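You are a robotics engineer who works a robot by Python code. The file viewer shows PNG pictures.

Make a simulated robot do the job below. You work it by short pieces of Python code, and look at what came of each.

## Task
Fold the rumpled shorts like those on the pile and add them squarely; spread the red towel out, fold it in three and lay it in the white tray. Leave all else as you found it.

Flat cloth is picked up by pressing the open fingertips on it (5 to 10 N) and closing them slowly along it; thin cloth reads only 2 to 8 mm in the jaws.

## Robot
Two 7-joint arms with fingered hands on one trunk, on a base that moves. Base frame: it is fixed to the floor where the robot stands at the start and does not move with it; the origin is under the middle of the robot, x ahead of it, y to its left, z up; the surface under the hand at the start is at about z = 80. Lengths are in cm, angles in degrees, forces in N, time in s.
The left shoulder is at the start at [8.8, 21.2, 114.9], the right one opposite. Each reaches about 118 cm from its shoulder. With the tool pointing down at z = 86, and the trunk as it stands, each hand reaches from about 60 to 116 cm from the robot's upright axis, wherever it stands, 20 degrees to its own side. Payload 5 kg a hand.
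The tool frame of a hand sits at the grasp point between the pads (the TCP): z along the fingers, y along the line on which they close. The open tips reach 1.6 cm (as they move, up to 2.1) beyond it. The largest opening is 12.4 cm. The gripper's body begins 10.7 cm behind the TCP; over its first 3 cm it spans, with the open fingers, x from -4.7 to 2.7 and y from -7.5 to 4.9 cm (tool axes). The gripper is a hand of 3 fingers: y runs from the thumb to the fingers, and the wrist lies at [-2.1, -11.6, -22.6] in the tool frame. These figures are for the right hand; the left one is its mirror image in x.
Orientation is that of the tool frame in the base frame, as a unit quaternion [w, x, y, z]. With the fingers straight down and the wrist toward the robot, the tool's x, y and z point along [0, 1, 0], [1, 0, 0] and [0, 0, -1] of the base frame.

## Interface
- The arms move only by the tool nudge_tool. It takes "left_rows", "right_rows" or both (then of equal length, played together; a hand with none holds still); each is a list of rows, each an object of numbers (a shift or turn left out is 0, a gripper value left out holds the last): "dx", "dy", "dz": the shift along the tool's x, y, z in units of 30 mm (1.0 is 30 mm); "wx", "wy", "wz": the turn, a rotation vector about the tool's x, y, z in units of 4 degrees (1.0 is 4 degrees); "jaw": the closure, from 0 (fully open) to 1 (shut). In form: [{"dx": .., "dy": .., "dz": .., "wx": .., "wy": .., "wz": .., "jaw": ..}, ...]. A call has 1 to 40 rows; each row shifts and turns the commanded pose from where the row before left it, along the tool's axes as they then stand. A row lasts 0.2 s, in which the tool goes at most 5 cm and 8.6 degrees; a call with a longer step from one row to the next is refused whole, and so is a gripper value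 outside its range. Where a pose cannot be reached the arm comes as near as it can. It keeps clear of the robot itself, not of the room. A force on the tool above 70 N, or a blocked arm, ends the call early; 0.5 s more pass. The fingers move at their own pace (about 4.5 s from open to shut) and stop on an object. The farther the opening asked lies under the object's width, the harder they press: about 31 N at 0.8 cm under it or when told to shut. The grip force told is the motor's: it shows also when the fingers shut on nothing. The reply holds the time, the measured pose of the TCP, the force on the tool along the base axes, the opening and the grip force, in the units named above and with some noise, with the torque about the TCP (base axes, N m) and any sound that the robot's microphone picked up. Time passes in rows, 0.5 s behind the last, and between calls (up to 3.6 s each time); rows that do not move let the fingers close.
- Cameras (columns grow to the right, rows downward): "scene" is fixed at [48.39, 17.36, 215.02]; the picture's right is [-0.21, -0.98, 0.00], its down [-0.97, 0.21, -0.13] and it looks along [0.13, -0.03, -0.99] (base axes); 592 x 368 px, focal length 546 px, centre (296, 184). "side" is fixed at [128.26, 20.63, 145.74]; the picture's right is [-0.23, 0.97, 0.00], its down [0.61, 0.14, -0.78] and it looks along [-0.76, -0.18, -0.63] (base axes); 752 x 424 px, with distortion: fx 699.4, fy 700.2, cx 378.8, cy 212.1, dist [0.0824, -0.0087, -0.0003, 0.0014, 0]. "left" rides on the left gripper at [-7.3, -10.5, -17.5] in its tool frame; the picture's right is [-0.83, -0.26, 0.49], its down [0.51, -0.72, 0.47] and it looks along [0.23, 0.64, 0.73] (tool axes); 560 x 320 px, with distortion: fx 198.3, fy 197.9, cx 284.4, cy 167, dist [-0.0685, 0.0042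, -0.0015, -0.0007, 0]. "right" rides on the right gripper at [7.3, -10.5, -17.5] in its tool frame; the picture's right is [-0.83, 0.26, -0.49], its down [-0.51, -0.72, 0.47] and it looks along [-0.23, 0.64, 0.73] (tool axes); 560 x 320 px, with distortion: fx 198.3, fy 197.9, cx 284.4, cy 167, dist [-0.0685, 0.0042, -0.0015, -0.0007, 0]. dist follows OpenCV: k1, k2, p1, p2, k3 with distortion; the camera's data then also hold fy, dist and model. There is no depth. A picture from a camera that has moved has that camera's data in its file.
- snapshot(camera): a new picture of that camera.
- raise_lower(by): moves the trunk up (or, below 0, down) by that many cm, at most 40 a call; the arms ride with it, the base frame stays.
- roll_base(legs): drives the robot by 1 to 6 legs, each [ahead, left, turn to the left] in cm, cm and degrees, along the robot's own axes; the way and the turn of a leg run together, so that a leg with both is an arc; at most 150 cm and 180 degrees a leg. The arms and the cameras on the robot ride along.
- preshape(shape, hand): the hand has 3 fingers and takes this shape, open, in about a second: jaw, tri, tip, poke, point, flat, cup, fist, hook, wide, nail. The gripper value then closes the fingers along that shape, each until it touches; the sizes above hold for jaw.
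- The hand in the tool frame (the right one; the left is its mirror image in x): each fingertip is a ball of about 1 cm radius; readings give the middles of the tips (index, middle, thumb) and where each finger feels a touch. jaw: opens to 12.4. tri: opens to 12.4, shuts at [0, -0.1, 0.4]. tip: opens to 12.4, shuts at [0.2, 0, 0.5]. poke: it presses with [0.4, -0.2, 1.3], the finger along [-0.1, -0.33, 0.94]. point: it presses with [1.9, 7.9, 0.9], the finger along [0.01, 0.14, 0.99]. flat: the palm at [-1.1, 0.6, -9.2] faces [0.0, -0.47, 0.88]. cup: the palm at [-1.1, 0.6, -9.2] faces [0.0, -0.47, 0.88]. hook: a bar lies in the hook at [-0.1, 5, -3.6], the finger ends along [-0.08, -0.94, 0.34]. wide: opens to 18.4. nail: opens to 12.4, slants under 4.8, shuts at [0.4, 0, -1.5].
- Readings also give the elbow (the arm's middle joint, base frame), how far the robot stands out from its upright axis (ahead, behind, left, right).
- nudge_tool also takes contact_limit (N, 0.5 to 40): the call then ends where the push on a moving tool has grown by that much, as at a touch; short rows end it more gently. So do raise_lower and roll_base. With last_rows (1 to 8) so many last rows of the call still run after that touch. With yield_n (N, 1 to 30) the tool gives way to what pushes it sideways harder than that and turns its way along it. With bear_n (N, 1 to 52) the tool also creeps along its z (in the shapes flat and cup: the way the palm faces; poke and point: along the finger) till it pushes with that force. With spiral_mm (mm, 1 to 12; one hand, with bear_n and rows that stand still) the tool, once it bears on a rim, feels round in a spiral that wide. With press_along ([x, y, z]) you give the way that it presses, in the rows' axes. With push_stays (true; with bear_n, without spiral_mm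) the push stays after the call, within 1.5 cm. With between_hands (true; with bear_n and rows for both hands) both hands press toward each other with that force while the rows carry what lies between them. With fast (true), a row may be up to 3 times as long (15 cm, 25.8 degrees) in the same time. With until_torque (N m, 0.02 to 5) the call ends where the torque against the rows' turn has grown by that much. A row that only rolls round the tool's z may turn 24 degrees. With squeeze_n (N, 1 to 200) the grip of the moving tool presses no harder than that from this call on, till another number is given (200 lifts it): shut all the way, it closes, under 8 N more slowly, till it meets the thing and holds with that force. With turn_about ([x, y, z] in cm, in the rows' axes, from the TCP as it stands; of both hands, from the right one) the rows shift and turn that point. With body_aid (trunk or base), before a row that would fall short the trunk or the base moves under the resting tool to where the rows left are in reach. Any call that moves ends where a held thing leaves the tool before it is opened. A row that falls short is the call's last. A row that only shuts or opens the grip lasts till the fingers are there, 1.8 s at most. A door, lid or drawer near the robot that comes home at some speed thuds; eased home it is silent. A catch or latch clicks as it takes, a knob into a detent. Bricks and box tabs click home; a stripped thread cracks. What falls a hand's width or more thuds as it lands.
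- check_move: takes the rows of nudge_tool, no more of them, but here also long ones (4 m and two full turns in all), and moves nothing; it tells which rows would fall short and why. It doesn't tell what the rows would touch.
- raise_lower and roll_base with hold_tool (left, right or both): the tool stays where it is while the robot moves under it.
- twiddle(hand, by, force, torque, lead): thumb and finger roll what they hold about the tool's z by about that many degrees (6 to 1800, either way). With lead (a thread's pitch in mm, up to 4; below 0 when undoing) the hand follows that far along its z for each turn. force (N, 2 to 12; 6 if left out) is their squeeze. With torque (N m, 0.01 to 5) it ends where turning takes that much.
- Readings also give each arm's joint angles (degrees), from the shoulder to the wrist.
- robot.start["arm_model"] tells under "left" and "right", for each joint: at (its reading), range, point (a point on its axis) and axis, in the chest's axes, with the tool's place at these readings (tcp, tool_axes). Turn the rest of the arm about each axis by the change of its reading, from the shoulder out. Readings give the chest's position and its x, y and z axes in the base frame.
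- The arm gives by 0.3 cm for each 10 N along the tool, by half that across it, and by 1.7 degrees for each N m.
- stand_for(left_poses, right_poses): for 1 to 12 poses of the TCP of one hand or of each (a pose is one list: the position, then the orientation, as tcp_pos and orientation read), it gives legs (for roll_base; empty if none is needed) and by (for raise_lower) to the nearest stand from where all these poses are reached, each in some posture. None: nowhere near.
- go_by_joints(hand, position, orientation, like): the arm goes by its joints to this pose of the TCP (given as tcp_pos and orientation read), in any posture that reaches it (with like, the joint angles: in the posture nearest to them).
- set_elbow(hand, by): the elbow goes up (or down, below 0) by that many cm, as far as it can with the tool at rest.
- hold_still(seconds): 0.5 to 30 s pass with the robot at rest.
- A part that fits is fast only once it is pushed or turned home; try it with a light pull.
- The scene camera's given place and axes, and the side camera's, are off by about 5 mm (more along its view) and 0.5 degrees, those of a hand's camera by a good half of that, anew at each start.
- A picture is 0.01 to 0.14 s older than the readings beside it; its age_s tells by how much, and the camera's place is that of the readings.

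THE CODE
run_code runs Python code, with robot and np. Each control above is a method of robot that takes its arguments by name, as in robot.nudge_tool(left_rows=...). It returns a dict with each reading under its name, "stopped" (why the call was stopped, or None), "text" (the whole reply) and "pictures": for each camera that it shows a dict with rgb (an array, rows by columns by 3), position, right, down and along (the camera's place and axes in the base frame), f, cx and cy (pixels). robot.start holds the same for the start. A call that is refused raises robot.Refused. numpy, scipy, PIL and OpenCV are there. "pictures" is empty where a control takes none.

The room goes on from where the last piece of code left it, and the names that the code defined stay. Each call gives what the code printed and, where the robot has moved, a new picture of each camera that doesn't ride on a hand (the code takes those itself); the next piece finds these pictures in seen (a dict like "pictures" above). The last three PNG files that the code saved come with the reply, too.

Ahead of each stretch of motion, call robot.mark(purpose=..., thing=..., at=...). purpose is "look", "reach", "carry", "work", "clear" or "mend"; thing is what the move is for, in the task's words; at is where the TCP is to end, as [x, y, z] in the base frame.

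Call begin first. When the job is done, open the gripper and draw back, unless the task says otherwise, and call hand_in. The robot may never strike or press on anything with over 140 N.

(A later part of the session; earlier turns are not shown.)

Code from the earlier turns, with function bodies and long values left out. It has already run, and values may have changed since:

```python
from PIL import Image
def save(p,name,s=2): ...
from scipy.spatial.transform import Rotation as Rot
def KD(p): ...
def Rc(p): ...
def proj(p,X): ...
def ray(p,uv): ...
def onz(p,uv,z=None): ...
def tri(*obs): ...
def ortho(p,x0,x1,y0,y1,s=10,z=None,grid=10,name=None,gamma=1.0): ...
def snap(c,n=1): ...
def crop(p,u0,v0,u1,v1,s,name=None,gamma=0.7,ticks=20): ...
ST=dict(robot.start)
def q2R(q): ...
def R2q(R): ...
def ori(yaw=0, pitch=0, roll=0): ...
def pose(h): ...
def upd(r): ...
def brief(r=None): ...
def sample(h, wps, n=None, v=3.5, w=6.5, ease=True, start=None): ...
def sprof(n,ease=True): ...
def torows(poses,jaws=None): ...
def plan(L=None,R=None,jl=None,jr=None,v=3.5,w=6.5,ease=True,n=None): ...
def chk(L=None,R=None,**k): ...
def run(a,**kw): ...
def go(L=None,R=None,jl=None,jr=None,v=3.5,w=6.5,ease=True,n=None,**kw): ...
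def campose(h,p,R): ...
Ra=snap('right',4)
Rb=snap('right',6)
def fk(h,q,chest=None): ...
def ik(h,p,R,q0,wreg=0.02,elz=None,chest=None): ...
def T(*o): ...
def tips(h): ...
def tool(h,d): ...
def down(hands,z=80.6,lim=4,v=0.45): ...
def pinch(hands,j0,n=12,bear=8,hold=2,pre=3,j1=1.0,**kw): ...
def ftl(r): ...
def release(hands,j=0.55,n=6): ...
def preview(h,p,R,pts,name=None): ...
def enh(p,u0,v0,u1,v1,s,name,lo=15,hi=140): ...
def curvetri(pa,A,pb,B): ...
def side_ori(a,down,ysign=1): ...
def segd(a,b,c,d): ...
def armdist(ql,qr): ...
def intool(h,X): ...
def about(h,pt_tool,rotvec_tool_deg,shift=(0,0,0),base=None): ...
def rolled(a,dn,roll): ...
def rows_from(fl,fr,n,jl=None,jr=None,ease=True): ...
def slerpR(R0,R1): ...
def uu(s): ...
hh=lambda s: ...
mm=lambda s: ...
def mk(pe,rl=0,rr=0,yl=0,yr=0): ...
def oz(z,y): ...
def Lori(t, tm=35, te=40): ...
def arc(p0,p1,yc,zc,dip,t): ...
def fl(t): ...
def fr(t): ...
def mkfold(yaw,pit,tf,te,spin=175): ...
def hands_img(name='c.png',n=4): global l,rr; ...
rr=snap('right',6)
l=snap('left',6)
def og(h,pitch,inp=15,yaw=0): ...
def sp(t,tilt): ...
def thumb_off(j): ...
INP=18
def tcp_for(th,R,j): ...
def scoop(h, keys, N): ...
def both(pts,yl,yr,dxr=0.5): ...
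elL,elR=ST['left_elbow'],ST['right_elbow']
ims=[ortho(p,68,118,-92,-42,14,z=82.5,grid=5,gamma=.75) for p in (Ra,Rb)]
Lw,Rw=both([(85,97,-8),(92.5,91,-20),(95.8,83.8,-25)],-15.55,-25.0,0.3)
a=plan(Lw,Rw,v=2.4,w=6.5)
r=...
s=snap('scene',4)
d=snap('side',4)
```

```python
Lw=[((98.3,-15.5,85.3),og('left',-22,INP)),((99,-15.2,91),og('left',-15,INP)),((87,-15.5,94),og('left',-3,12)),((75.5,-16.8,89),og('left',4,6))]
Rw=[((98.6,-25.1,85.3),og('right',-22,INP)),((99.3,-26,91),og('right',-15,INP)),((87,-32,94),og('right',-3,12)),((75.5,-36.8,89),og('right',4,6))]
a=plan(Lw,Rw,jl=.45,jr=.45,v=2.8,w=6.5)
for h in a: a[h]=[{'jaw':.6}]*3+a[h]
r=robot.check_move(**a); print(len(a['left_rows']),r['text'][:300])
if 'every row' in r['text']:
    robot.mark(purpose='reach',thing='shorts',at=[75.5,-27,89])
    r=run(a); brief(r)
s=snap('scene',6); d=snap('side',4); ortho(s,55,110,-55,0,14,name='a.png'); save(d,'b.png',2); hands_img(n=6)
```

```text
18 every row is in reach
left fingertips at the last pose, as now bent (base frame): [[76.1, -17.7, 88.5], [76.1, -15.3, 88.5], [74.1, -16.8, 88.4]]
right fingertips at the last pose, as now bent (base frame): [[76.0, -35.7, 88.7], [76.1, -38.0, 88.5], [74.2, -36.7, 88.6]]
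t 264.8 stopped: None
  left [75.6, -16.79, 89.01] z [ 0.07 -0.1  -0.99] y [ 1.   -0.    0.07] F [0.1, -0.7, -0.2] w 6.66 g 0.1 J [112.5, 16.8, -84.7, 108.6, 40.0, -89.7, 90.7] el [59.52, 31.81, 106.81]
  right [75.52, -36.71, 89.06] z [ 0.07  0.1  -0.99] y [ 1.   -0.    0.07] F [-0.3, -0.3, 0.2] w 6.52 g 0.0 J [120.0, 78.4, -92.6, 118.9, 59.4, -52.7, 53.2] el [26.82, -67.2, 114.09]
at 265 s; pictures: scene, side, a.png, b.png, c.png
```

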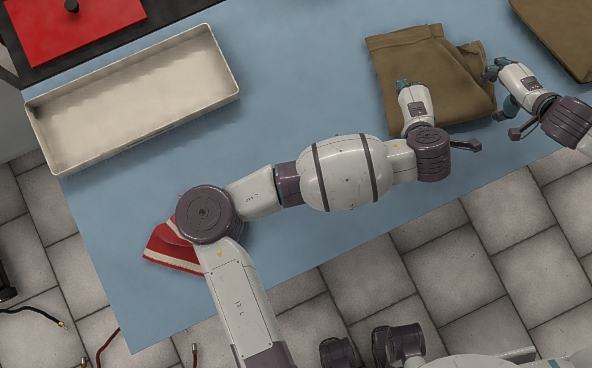

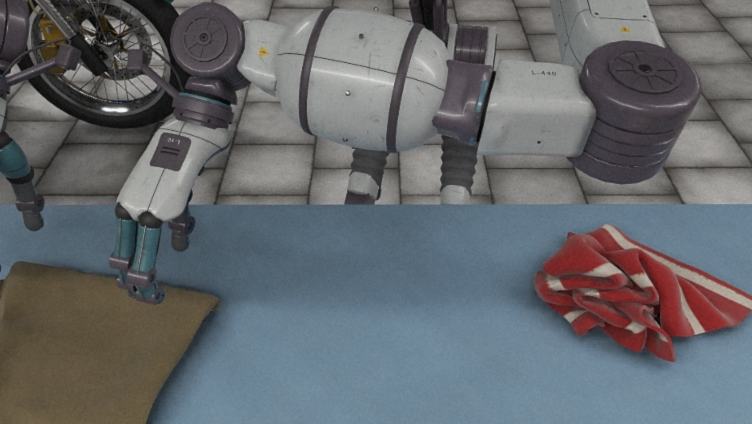

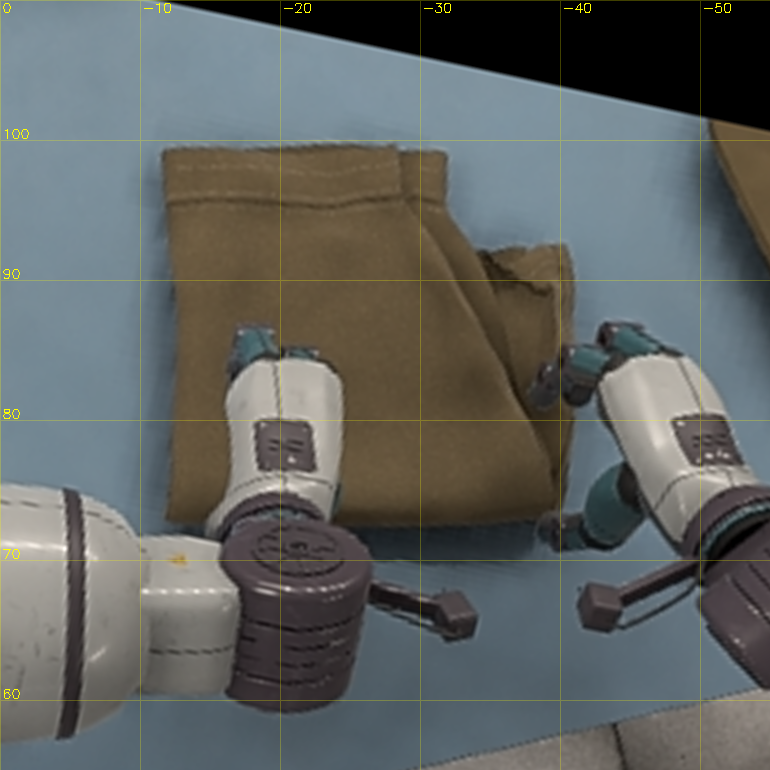

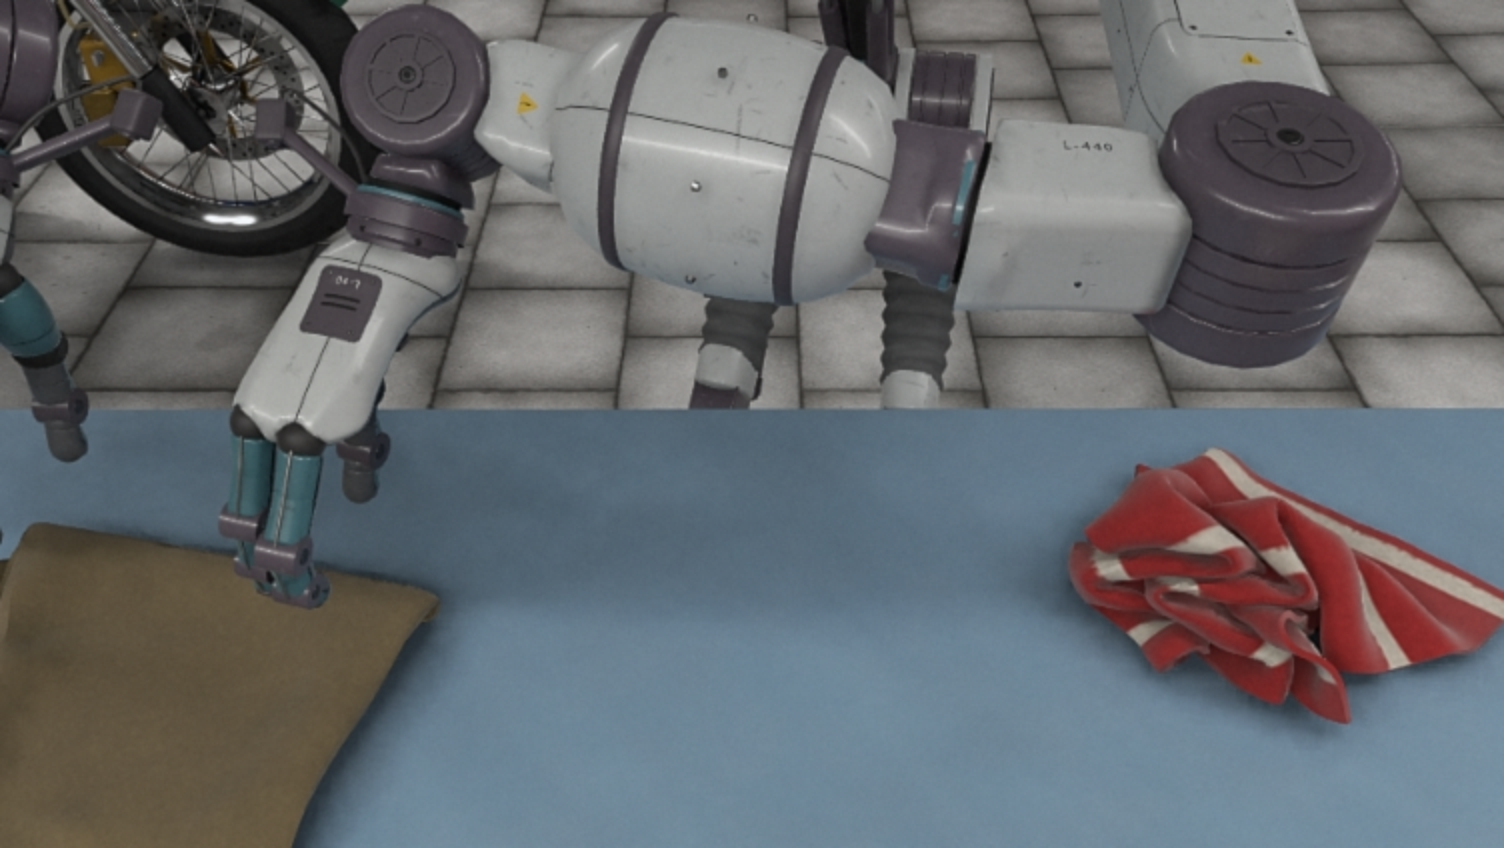

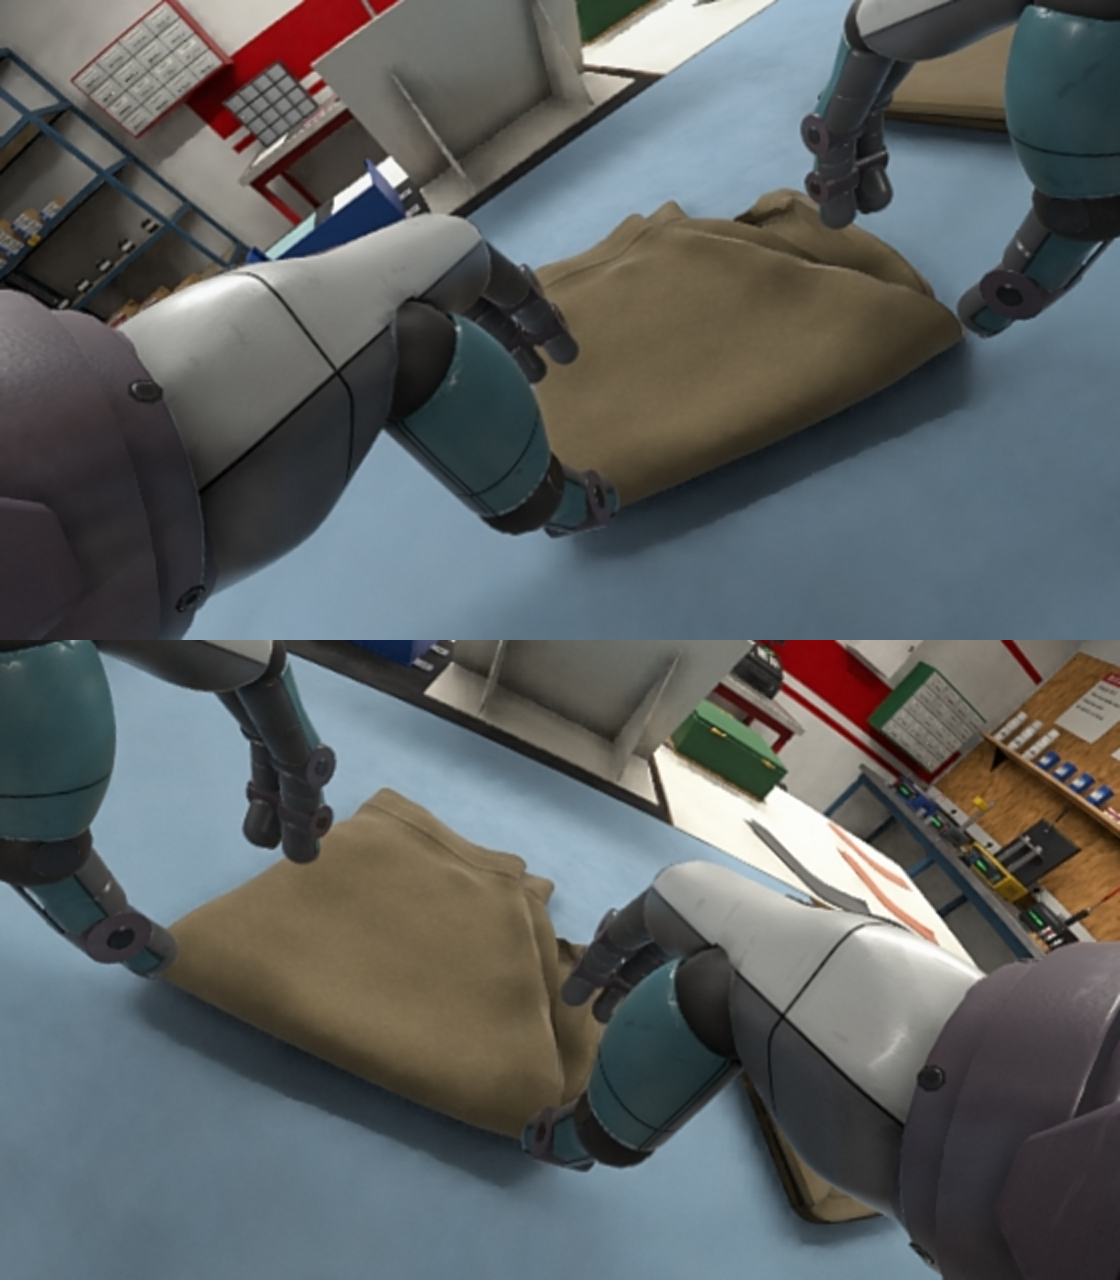

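```python
Sp=s
for uv in [(315,249),(360,231),(410,207),(450,187),(478,170)]:
    print('L low silhouette',uv,[onz(l,uv,z).round(1).tolist() for z in (80.3,81,82,83)])
for uv in [(84,166),(130,192),(180,217),(230,239),(258,248)]:
    print('R low silhouette',uv,[onz(rr,uv,z).round(1).tolist() for z in (80.3,81,82,83)])
enh(l,400,80,520,200,8,'a.png',10,150); enh(s,370,10,510,150,7,'b.png',20,150); enh(d,0,240,240,330,5,'c.png',20,150)
```

```text
L low silhouette (315, 249) [[73.2, -16.9, 80.3], [73.0, -17.1, 81.0], [72.6, -17.3, 82.0], [72.2, -17.5, 83.0]]
L low silhouette (360, 231) [[73.0, -23.2, 80.3], [72.8, -23.2, 81.0], [72.4, -23.1, 82.0], [72.1, -23.1, 83.0]]
L low silhouette (410, 207) [[73.1, -30.0, 80.3], [72.9, -29.8, 81.0], [72.5, -29.5, 82.0], [72.2, -29.2, 83.0]]
L low silhouette (450, 187) [[73.2, -35.4, 80.3], [72.9, -35.0, 81.0], [72.6, -34.5, 82.0], [72.2, -34.0, 83.0]]
L low silhouette (478, 170) [[73.5, -39.4, 80.3], [73.3, -39.0, 81.0], [72.9, -38.3, 82.0], [72.5, -37.6, 83.0]]
R low silhouette (84, 166) [[73.7, -13.1, 80.3], [73.4, -13.6, 81.0], [73.1, -14.2, 82.0], [72.7, -14.9, 83.0]]
R low silhouette (130, 192) [[73.4, -19.6, 80.3], [73.1, -19.9, 81.0], [72.7, -20.3, 82.0], [72.4, -20.8, 83.0]]
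R low silhouette (180, 217) [[73.2, -26.3, 80.3], [72.9, -26.4, 81.0], [72.6, -26.6, 82.0], [72.2, -26.8, 83.0]]
R low silhouette (230, 239) [[73.2, -33.2, 80.3], [73.0, -33.1, 81.0], [72.6, -33.0, 82.0], [72.3, -33.0, 83.0]]
R low silhouette (258, 248) [[73.6, -37.1, 80.3], [73.3, -36.9, 81.0], [73.0, -36.7, 82.0], [72.6, -36.5, 83.0]]
at 265 s; pictures: a.png, b.png, c.png
```

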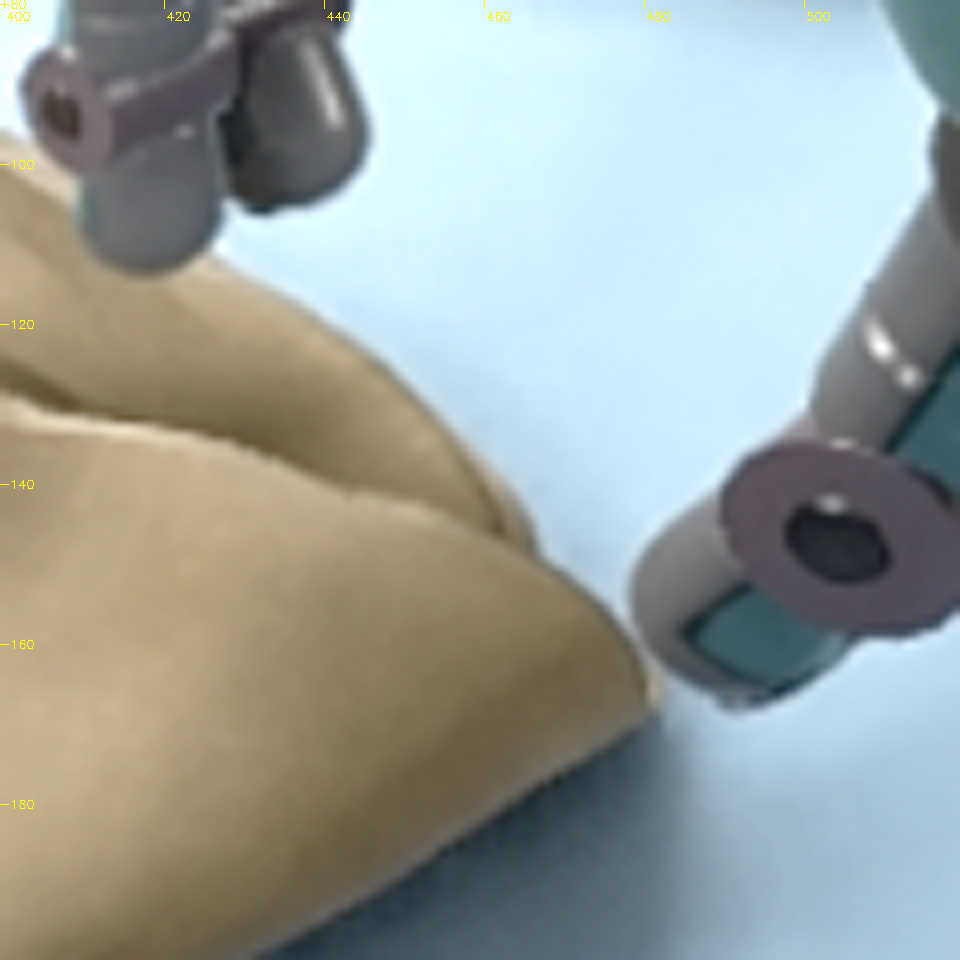

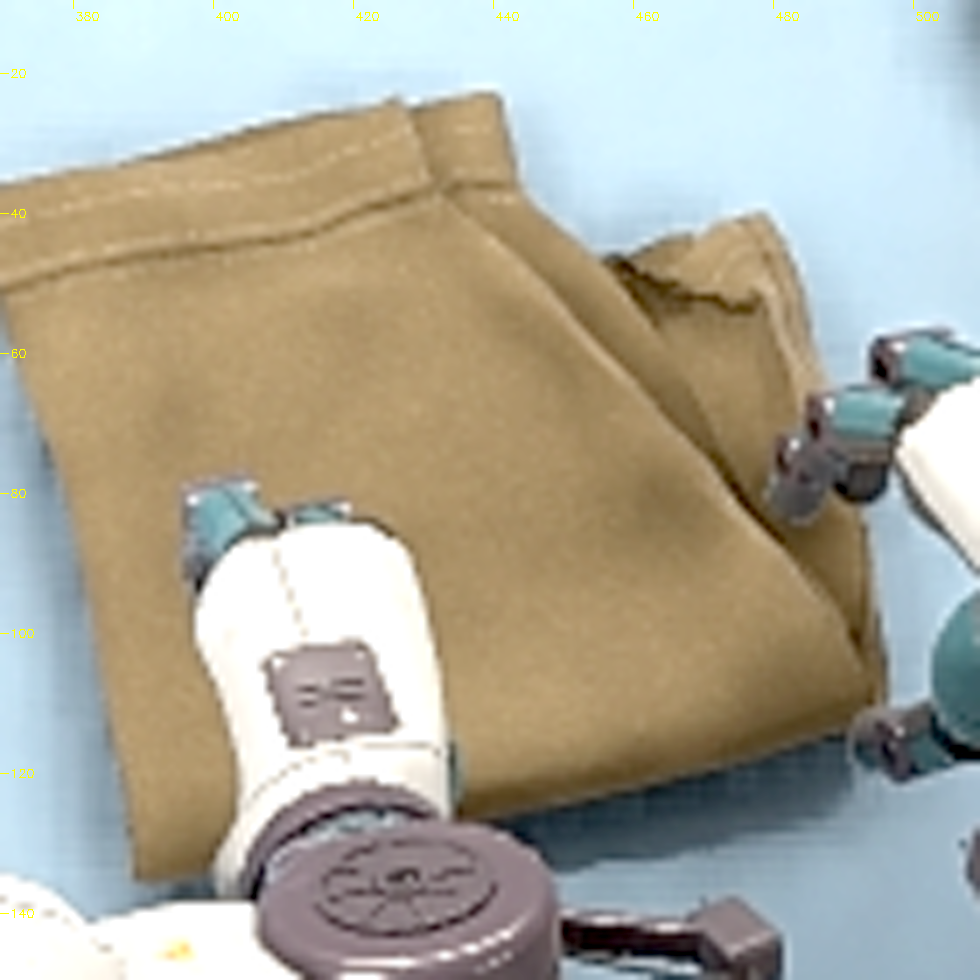

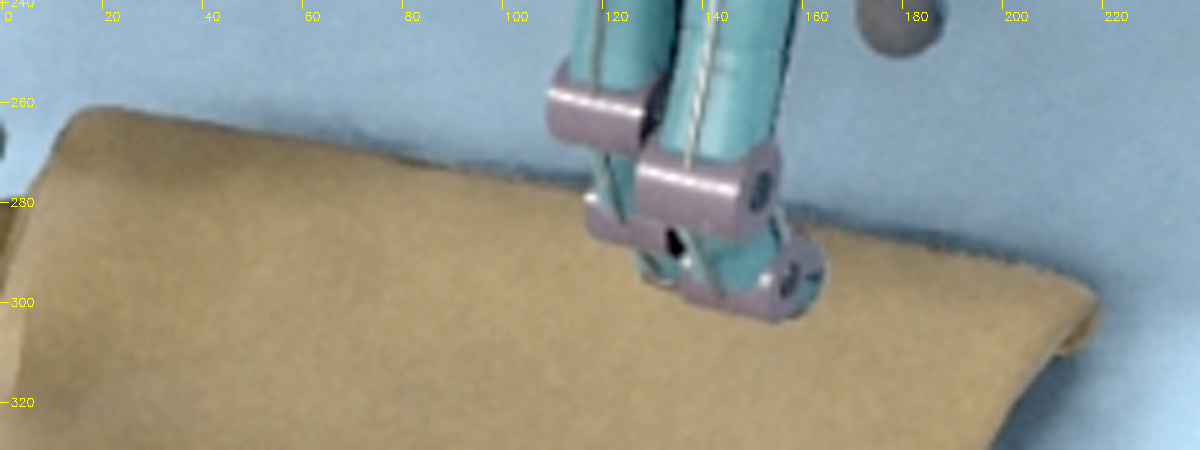

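```python
PO=np.array([100.2,-50.8]); ang=-63.3; dd=np.array([np.cos(np.radians(ang)),np.sin(np.radians(ang))]); ww=np.array([dd[1],-dd[0]])
def onpile(u,w,z): return np.r_[PO+u*dd+w*ww,z]
def chest_at(x,y,hd):
    bx,by,bh=ST['robot x, y, heading']; R0=Rot.from_euler('z',bh,degrees=True).as_matrix(); R1=Rot.from_euler('z',hd,degrees=True).as_matrix()
    cp=R1@R0.T@(np.array(ST['chest position'])-[bx,by,0])+[x,y,0]; return cp,R1@R0.T@np.array(ST['chest axes']).T
for b in [(4.5,0,-35),(10,-10,-35),(14,-15,-40),(17,-25,-35),(18,-15,-48)]:
    c=chest_at(*b); print(b)
    for u,z in ((27,110),(3.5,85)):
        print('  ',ik('left',onpile(u,4,z),og('left',35,6,ang),ST['left_joint angles'],chest=c),ik('right',onpile(u,22.5,z),og('right',35,6,ang),[117,40,-90,63,96,-67,31],chest=c))
```

```text
(4.5, 0, -35)
   (array([121.,  -4., -43.,   9.,  84., -18., -39.]), 7.58, 14.3, array([ 59., -20., 116.])) (array([ 132.,    9., -108.,   31.,   43.,  -46.,   79.]), 0.0, 0.1, array([ 36., -53., 121.]))
   (array([ 96.,  25., -57.,  57.,  80., -22., -18.]), 0.04, 0.3, array([67.,  3., 96.])) (array([112.,  23., -97.,  82.,   8., -80., 105.]), 0.01, 0.1, array([ 27., -61., 106.]))
(10, -10, -35)
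   (array([122.,   1., -39.,  13.,  84., -36., -41.]), 0.44, 1.3, array([ 68., -27., 117.])) (array([130.,  22., -95.,  66.,  27., -69.,  87.]), 0.0, 0.1, array([ 34., -70., 121.]))
   (array([114.,  44., -98.,  81.,  23.,  -6.,  69.]), 0.01, 0.1, array([ 77.,   6., 108.])) (array([112.,  24., -98.,  97.,   7., -94., 108.]), 0.01, 0.1, array([ 32., -71., 106.]))
(14, -15, -40)
   (array([113.,  26., -56.,  55.,  75., -36.,  -5.]), 0.02, 0.1, array([ 80., -19., 109.])) (array([130.,  19., -93.,  75.,  25., -75.,  89.]), 0.0, 0.1, array([ 35., -76., 121.]))
   (array([106.,  58., -89.,  95.,  19., -11.,  68.]), 0.01, 0.1, array([ 80.,   7., 107.])) (array([ 111.,   18.,  -99.,  101.,    7., -100.,  109.]), 0.01, 0.1, array([ 35., -75., 105.]))
(17, -25, -35)
   (array([112.,  34., -60.,  72.,  73., -36.,   5.]), 0.02, 0.1, array([ 84., -17., 108.])) (array([130.,  25., -92.,  92.,  24., -90.,  94.]), 0.01, 0.1, array([ 39., -87., 120.]))
   (array([105.,  63., -90., 104.,  18., -10.,  68.]), 0.01, 0.1, array([ 79.,   7., 107.])) (array([ 111.,   17., -101.,  110.,    9., -114.,  114.]), 0.01, 0.1, array([ 44., -82., 105.]))
(18, -15, -48)
   (array([115.,  43., -67.,  71.,  70., -33.,  14.]), 0.02, 0.1, array([ 87., -15., 111.])) (array([130.,  12., -92.,  76.,  26., -75.,  89.]), 0.0, 0.1, array([ 35., -76., 121.]))
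   (array([ 97.,  70., -80., 105.,   9., -16.,  77.]), 0.01, 0.1, array([ 84.,   8., 107.])) (array([ 110.,   12.,  -99.,  103.,    5., -100.,  108.]), 0.01, 0.1, array([ 34., -75., 104.]))
at 265 s; pictures: none, as the robot has not moved
```

```python
robot.mark(purpose='reach',thing='shorts',at=[73.9,-26,82.3])
RLp=og('left',10,4); RRp=og('right',10,4)
r=go([((73.9,-16.9,84.5),RLp)],[((73.9,-35.3,84.5),RRp)],jl=.58,jr=.58,v=2)
r=down(['left','right'],z=81.2,lim=4)
for x in r['text'].split('\n'):
    if 'touch' in x: print(x)
print(tips('left'),tips('right')); hands_img()
```

```text
t 266.2 stopped: None
  left [73.75, -16.92, 84.49] z [ 0.17 -0.07 -0.98] y [0.99 0.   0.17] F [0.2, -0.5, 0.2] w 5.08 g 0.1 J [110.1, 16.0, -90.2, 111.6, 30.3, -91.3, 95.4] el [59.21, 31.1, 104.51]
  right [73.84, -35.31, 84.58] z [ 0.17  0.07 -0.98] y [ 0.98 -0.    0.17] F [-0.4, -0.2, 0.4] w 5.02 g 0.1 J [113.6, 79.7, -94.0, 124.1, 41.1, -48.5, 65.3] el [25.59, -67.49, 112.8]
t 268.0 stopped: stopped in row 6 (right hand): the force on the tool changed by as much as was asked; the commanded pose now lies on the row's line, as far along as the tool got
  left [73.77, -16.93, 82.64] z [ 0.17 -0.07 -0.98] y [0.99 0.   0.17] F [0.0, -0.4, 0.0] w 5.08 g 0.0 J [108.7, 16.0, -91.0, 111.0, 28.6, -90.5, 95.6] el [58.89, 31.11, 103.3]
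  right [73.9, -35.3, 82.61] z [ 0.17  0.07 -0.98] y [ 0.99 -0.    0.17] F [-0.1, -0.2, 1.0] w 5.11 g 0.0 J [113.8, 79.1, -96.8, 123.4, 38.4, -47.0, 67.3] el [26.1, -67.41, 112.61]
[[ 77.3 -17.8  82.8]
 [ 77.4 -15.3  82.6]
 [ 70.2 -17.   81.6]] [[ 77.5 -34.5  82.7]
 [ 77.5 -36.9  82.6]
 [ 70.3 -35.2  81.7]]
at 268 s; pictures: scene, side, c.png
```

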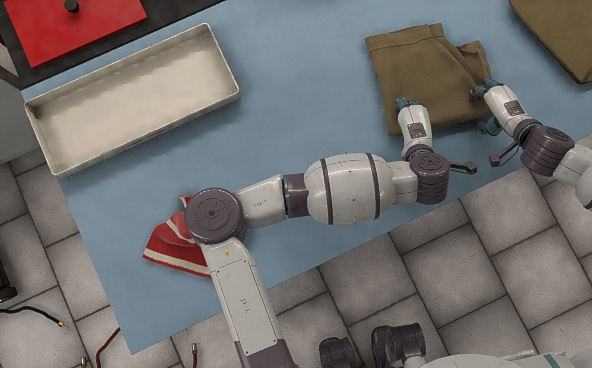

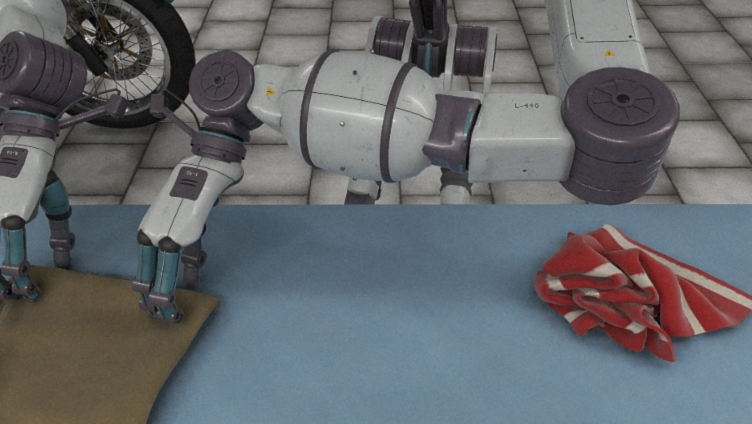

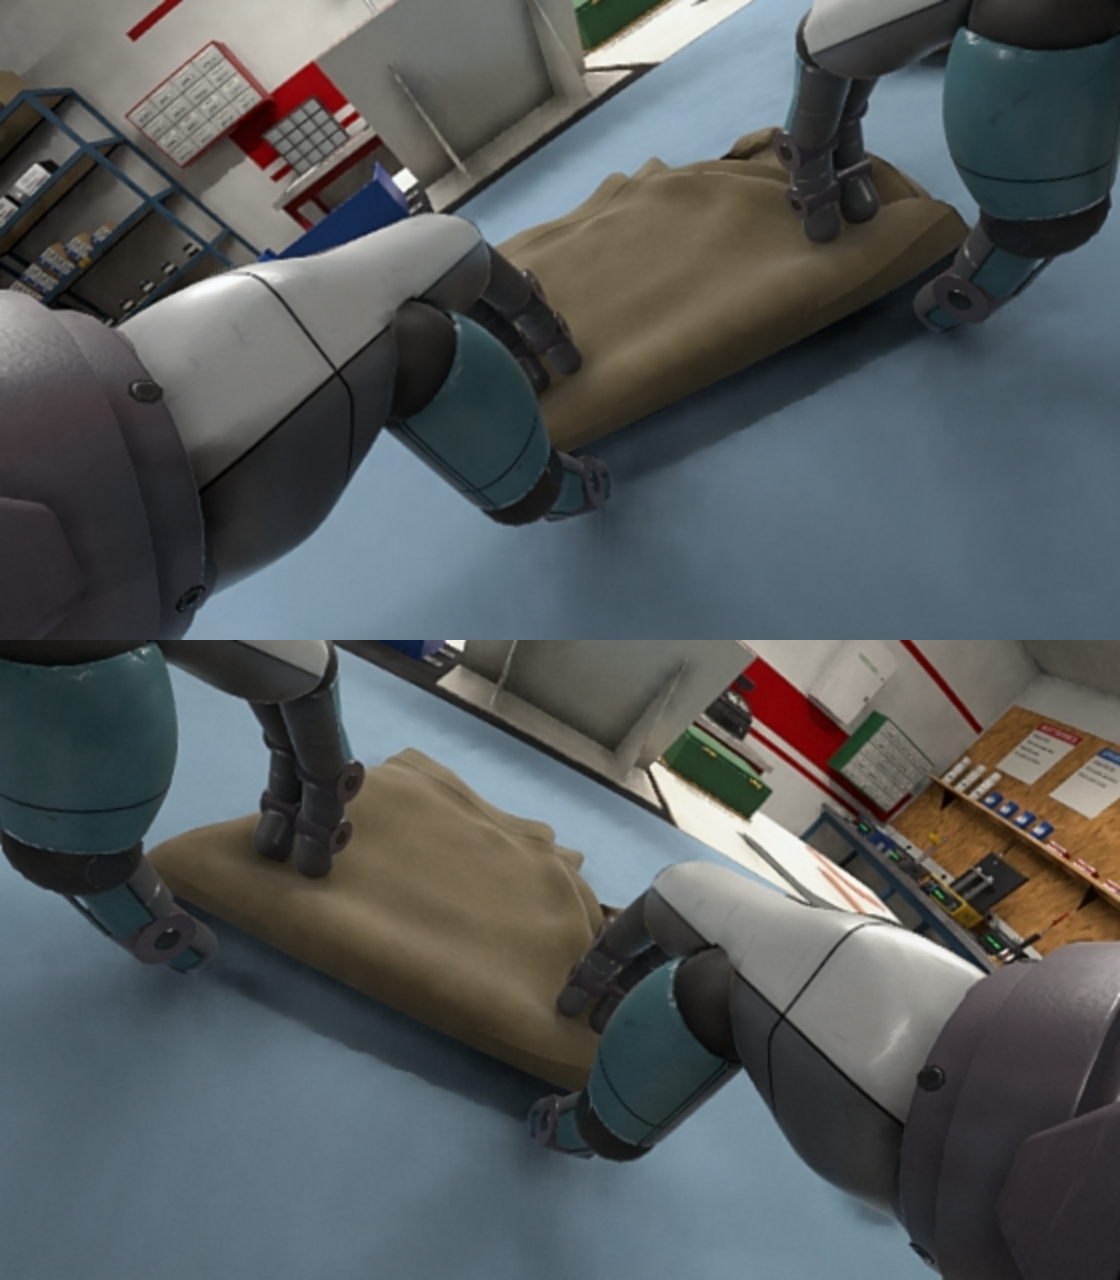

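```python
def pinrows(h,j0,n=14,pre=3,hold=3,inp=4,yaw=0,dz=0.58,pmax=28,back=0.6):
    p0,R0=pose(h); yf=lambda j:1.0+6.1*(1-j)
    F=p0+R0@np.array([0,yf(j0),0.5]); ps=[(p0,R0)]; js=[]
    fw=np.array([np.cos(np.radians(yaw)),np.sin(np.radians(yaw)),0])
    for i,j in enumerate(np.linspace(j0,1,n+1)[1:]):
        pit=float(np.clip(np.degrees(np.arcsin(min(1,dz/yf(j)))),10,pmax)); R=og(h,pit,inp,yaw)
        ps.append((F-fw*back*(i+1)/n-R@np.array([0,yf(j),0.5]),R)); js.append(float(j))
    return [{'jaw':j0}]*pre+torows(ps,js)+[{'jaw':1.0}]*hold
a={h+'_rows':pinrows(h,.58) for h in ('left','right')}
robot.mark(purpose='reach',thing='shorts',at=[76,-26,82.5])
r=upd(robot.nudge_tool(**a,bear_n=5)); brief(r)
for x in r['text'].split('\n'):
    if 'touch' in x or 'fingertips' in x: print(x)
print(tips('left'),tips('right')); hands_img()
s=snap('scene',6); d=snap('side',4); ortho(s,55,110,-55,0,14,name='a.png'); save(d,'b.png',2)
```

```text
t 272.1 stopped: None
  left [75.88, -17.03, 81.75] z [ 0.47 -0.06 -0.88] y [ 0.88 -0.    0.47] F [-1.0, -1.1, 3.6] w 1.28 g 30.8 J [106.9, 15.1, -98.6, 112.0, 5.9, -92.6, 100.9] el [58.51, 30.38, 101.4]
  right [75.85, -35.18, 82.3] z [ 0.47  0.07 -0.88] y [0.88 0.   0.47] F [-1.7, 0.7, 3.0] w 1.12 g 30.8 J [102.8, 80.2, -94.2, 125.1, 0.8, -41.8, 92.5] el [24.6, -67.59, 110.71]
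left_fingertips: [[-1.14, 1.64, 0.34], [1.57, 1.53, 0.44], [-0.07, -0.96, 0.12]]
right_fingertips: [[0.93, 1.57, 0.42], [-1.56, 1.54, 0.51], [0.09, -0.88, 0.21]]
[[ 77.4 -18.2  82.3]
 [ 77.5 -15.5  82. ]
 [ 75.1 -17.1  81.2]] [[ 77.4 -34.2  82.7]
 [ 77.5 -36.7  82.5]
 [ 75.2 -35.1  81.7]]
at 272 s; pictures: scene, side, c.png, a.png, b.png
```

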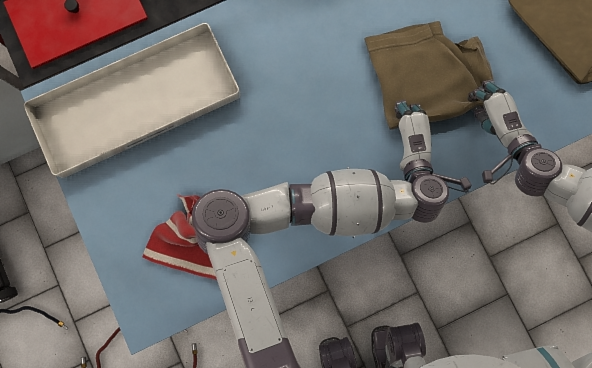

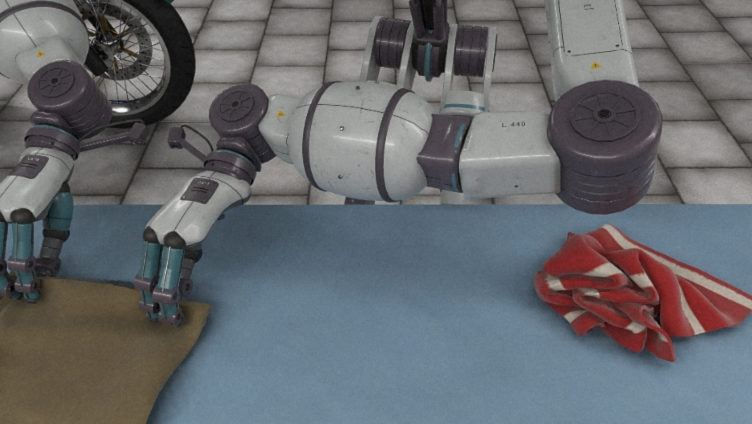

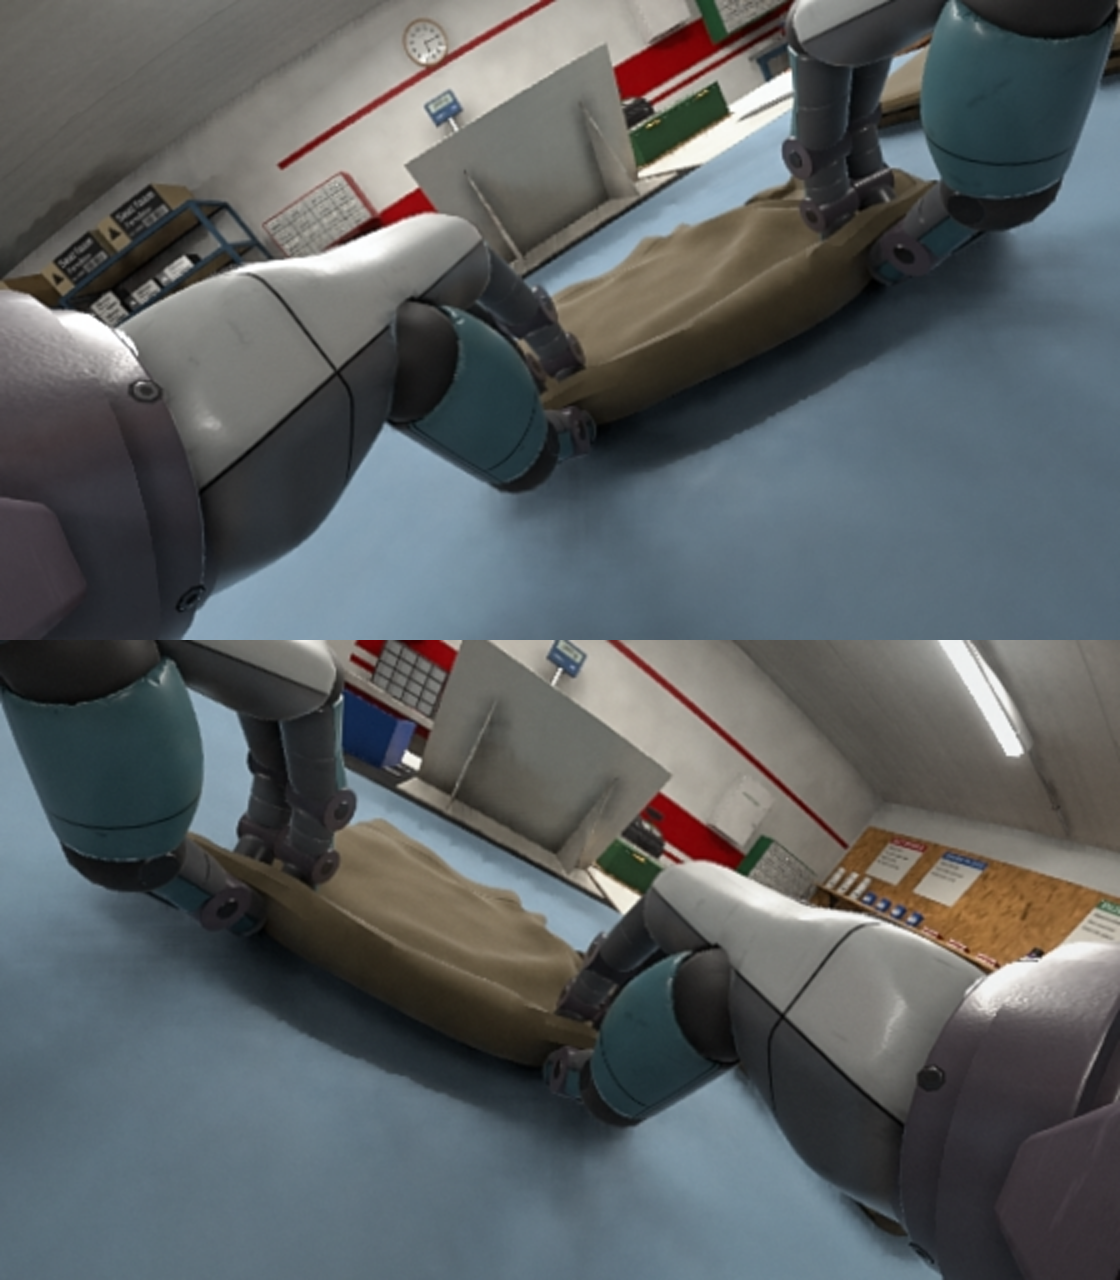

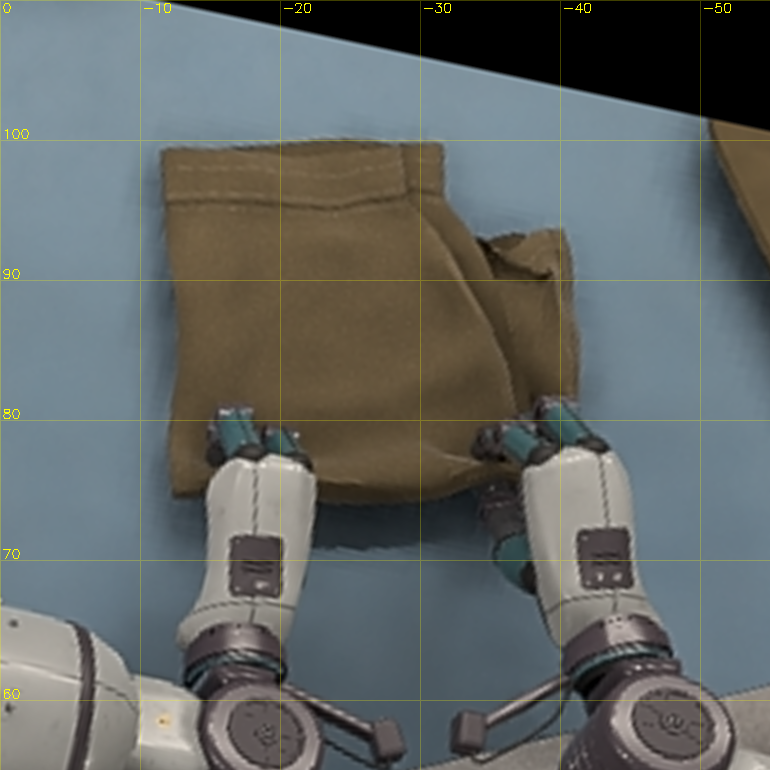

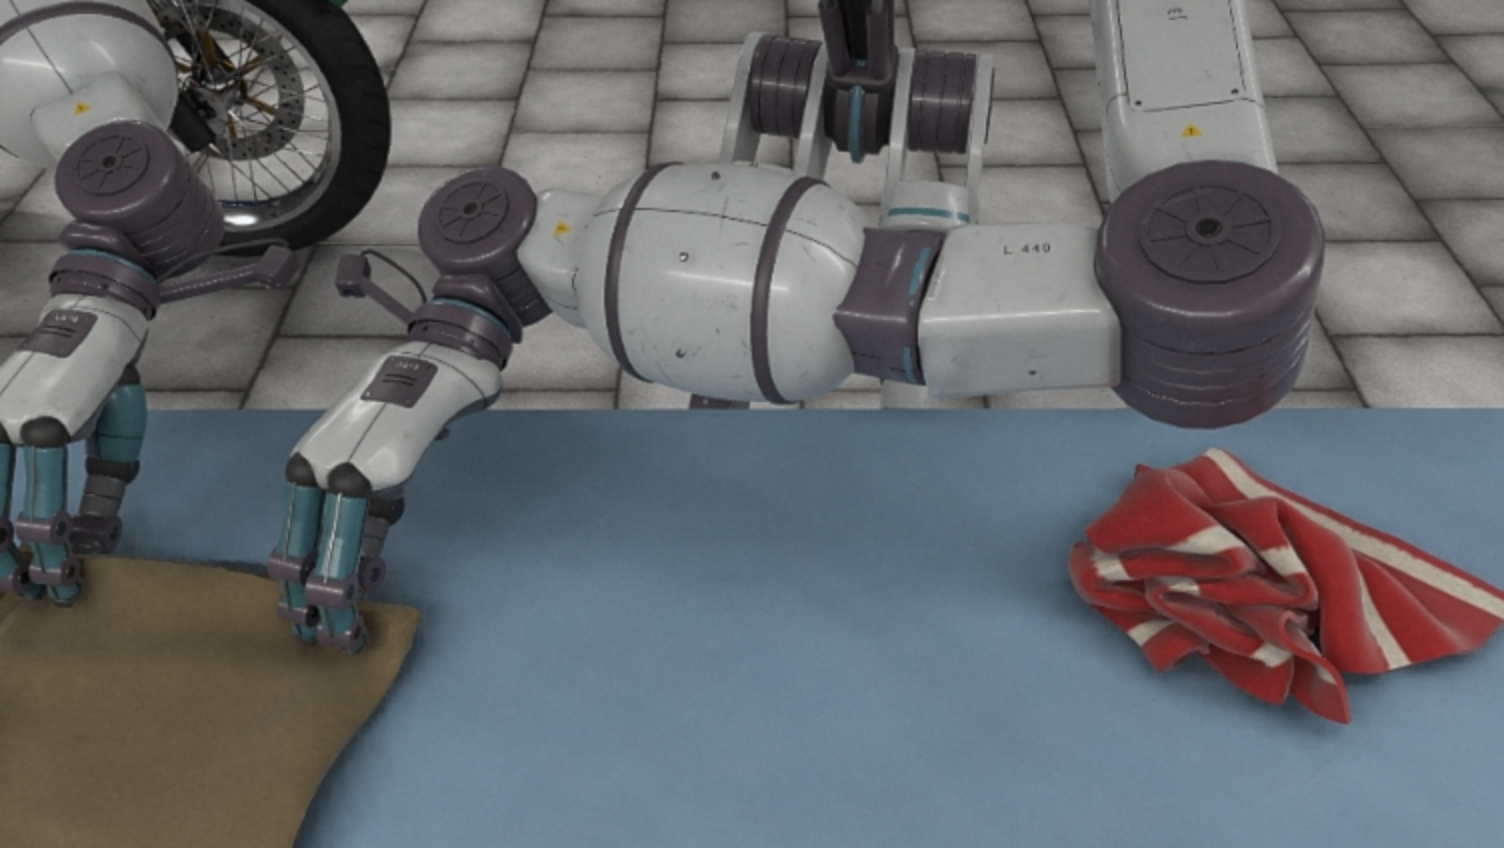

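```python
wL=4.3; wR=wL+18.2
def layposes(u,z,pit): return (onpile(u,wL,z),og('left',pit,4,ang)),(onpile(u,wR,z),og('right',pit,4,ang))
for b in [(12,-12,-30),(14,-16,-28),(16,-20,-25),(14,-14,-33),(16,-12,-35)]:
    c=chest_at(*b); Rz=Rot.from_euler('z',b[2],degrees=True).as_matrix()
    print(b,'ride',(Rz@np.array([85.5,-26,0])+[b[0],b[1],0]).round(0))
    ql=[113,26,-56,55,75,-36,-5]; qr=[130,19,-93,75,25,-75,89]
    for u,z,pit in ((27,110,22),(15,96,28),(3.2,85,30)):
        L_,R_=layposes(u,z,pit); A=ik('left',*L_,ql,chest=c); B=ik('right',*R_,qr,chest=c); ql=A[0]; qr=B[0]; print('  ',A,B)
```

```text
(12, -12, -30) ride [ 73. -77.   0.]
   (array([127.,  -6., -52.,   9.,  81., -42., -28.]), 1.31, 4.1, array([ 67., -29., 120.])) (array([131.,  29., -89.,  68.,  39., -76.,  78.]), 0.0, 0.0, array([ 37., -74., 121.]))
   (array([121.,  -3., -42.,   2.,  91., -55., -51.]), 4.22, 15.3, array([ 69., -26., 116.])) (array([122.,  33., -95.,  92.,  24., -87.,  98.]), 0.0, 0.0, array([ 34., -76., 114.]))
   (array([112.,   4., -35.,   2.,  98., -69., -68.]), 7.53, 29.3, array([ 72., -21., 109.])) (array([ 115.,   30., -100.,  103.,   15.,  -98.,  110.]), 0.0, 0.0, array([ 36., -74., 108.]))
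(14, -16, -28) ride [ 77. -79.   0.]
   (array([124.,  -2., -55.,  21.,  80., -48., -21.]), 0.03, 0.1, array([ 72., -28., 118.])) (array([131.,  33., -90.,  78.,  38., -82.,  82.]), 0.0, 0.0, array([ 37., -79., 121.]))
   (array([100.,  22., -54.,  71.,  62., -41.,   2.]), 0.01, 0.1, array([77., -8., 99.])) (array([123.,  35., -95.,  99.,  24., -93., 101.]), 0.0, 0.0, array([ 36., -80., 114.]))
   (array([ 85.,  35., -52.,  89.,  55., -35.,   7.]), 0.0, 0.0, array([73.,  5., 91.])) (array([ 114.,   31., -100.,  108.,   16., -104.,  113.]), 0.0, 0.0, array([ 39., -78., 108.]))
(16, -20, -25) ride [ 83. -80.   0.]
   (array([121.,   4., -60.,  40.,  78., -49., -10.]), 0.01, 0.0, array([ 77., -25., 115.])) (array([132.,  39., -90.,  88.,  38., -88.,  86.]), 0.0, 0.0, array([ 39., -84., 121.]))
   (array([101.,  25., -59.,  77.,  62., -40.,   7.]), 0.01, 0.0, array([ 78.,  -7., 100.])) (array([123.,  39., -96., 106.,  25., -99., 104.]), 0.0, 0.0, array([ 39., -84., 115.]))
   (array([ 86.,  37., -57.,  94.,  55., -33.,  11.]), 0.0, 0.0, array([74.,  5., 93.])) (array([ 114.,   33., -101.,  114.,   17., -111.,  116.]), 0.0, 0.0, array([ 43., -81., 108.]))
(14, -14, -33) ride [ 72. -82.   0.]
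   (array([123.,   5., -57.,  27.,  78., -48., -16.]), 0.02, 0.1, array([ 74., -26., 117.])) (array([131.,  27., -89.,  72.,  39., -78.,  80.]), 0.0, 0.0, array([ 37., -76., 121.]))
   (array([100.,  28., -55.,  73.,  61., -40.,   6.]), 0.01, 0.0, array([ 78.,  -7., 100.])) (array([122.,  30., -95.,  94.,  24., -89.,  99.]), 0.0, 0.0, array([ 35., -78., 114.]))
   (array([ 84.,  40., -52.,  91.,  53., -33.,  13.]), 0.0, 0.0, array([75.,  6., 93.])) (array([ 114.,   26., -100.,  105.,   15., -101.,  111.]), 0.0, 0.0, array([ 37., -76., 108.]))
(16, -12, -35) ride [ 71. -82.   0.]
   (array([122.,   8., -59.,  34.,  76., -48., -10.]), 0.01, 0.0, array([ 77., -24., 116.])) (array([131.,  27., -89.,  72.,  39., -77.,  79.]), 0.0, 0.0, array([ 37., -75., 121.]))
   (array([100.,  29., -56.,  75.,  58., -40.,  11.]), 0.01, 0.0, array([ 81.,  -6., 100.])) (array([122.,  30., -95.,  95.,  24., -88.,  98.]), 0.0, 0.0, array([ 34., -76., 114.]))
   (array([ 84.,  41., -52.,  94.,  48., -34.,  19.]), 0.0, 0.0, array([77.,  7., 93.])) (array([ 114.,   27., -100.,  106.,   14., -100.,  110.]), 0.0, 0.0, array([ 36., -75., 108.]))
at 272 s; pictures: none, as the robot has not moved
```

```python
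pts=[(78.5,86.5,28),(86,97,24),(91,109.5,18)]
Lw=[((x,-17.0,z),og('left',p,4)) for x,z,p in pts]; Rw=[((x,-35.25,z),og('right',p,4)) for x,z,p in pts]
a=plan(Lw,Rw,v=2.4); r=robot.check_move(**a); print(r['text'][:80])
robot.mark(purpose='carry',thing='shorts',at=[90,-60,85])
r=run(a); brief(r)
hands_img(); s=snap('scene',4); d=snap('side',4); save(d,'b.png',2)
```

```text
every row is in reach
left fingertips at the last pose, as now bent (base frame)
t 275.6 stopped: None
  left [91.16, -16.91, 109.18] z [ 0.31 -0.07 -0.95] y [0.95 0.01 0.31] F [0.1, -0.7, -1.2] w 1.22 g 31.2 J [125.5, 12.5, -78.7, 90.3, 40.0, -84.2, 76.3] el [60.8, 28.3, 117.71]
  right [91.13, -35.32, 109.28] z [ 0.31  0.07 -0.95] y [0.95 0.01 0.31] F [-0.4, 0.5, -0.9] w 1.04 g 31.2 J [131.6, 65.1, -86.4, 102.4, 61.8, -55.5, 46.5] el [36.81, -62.89, 118.7]
at 279 s; pictures: scene, side, c.png, b.png
```

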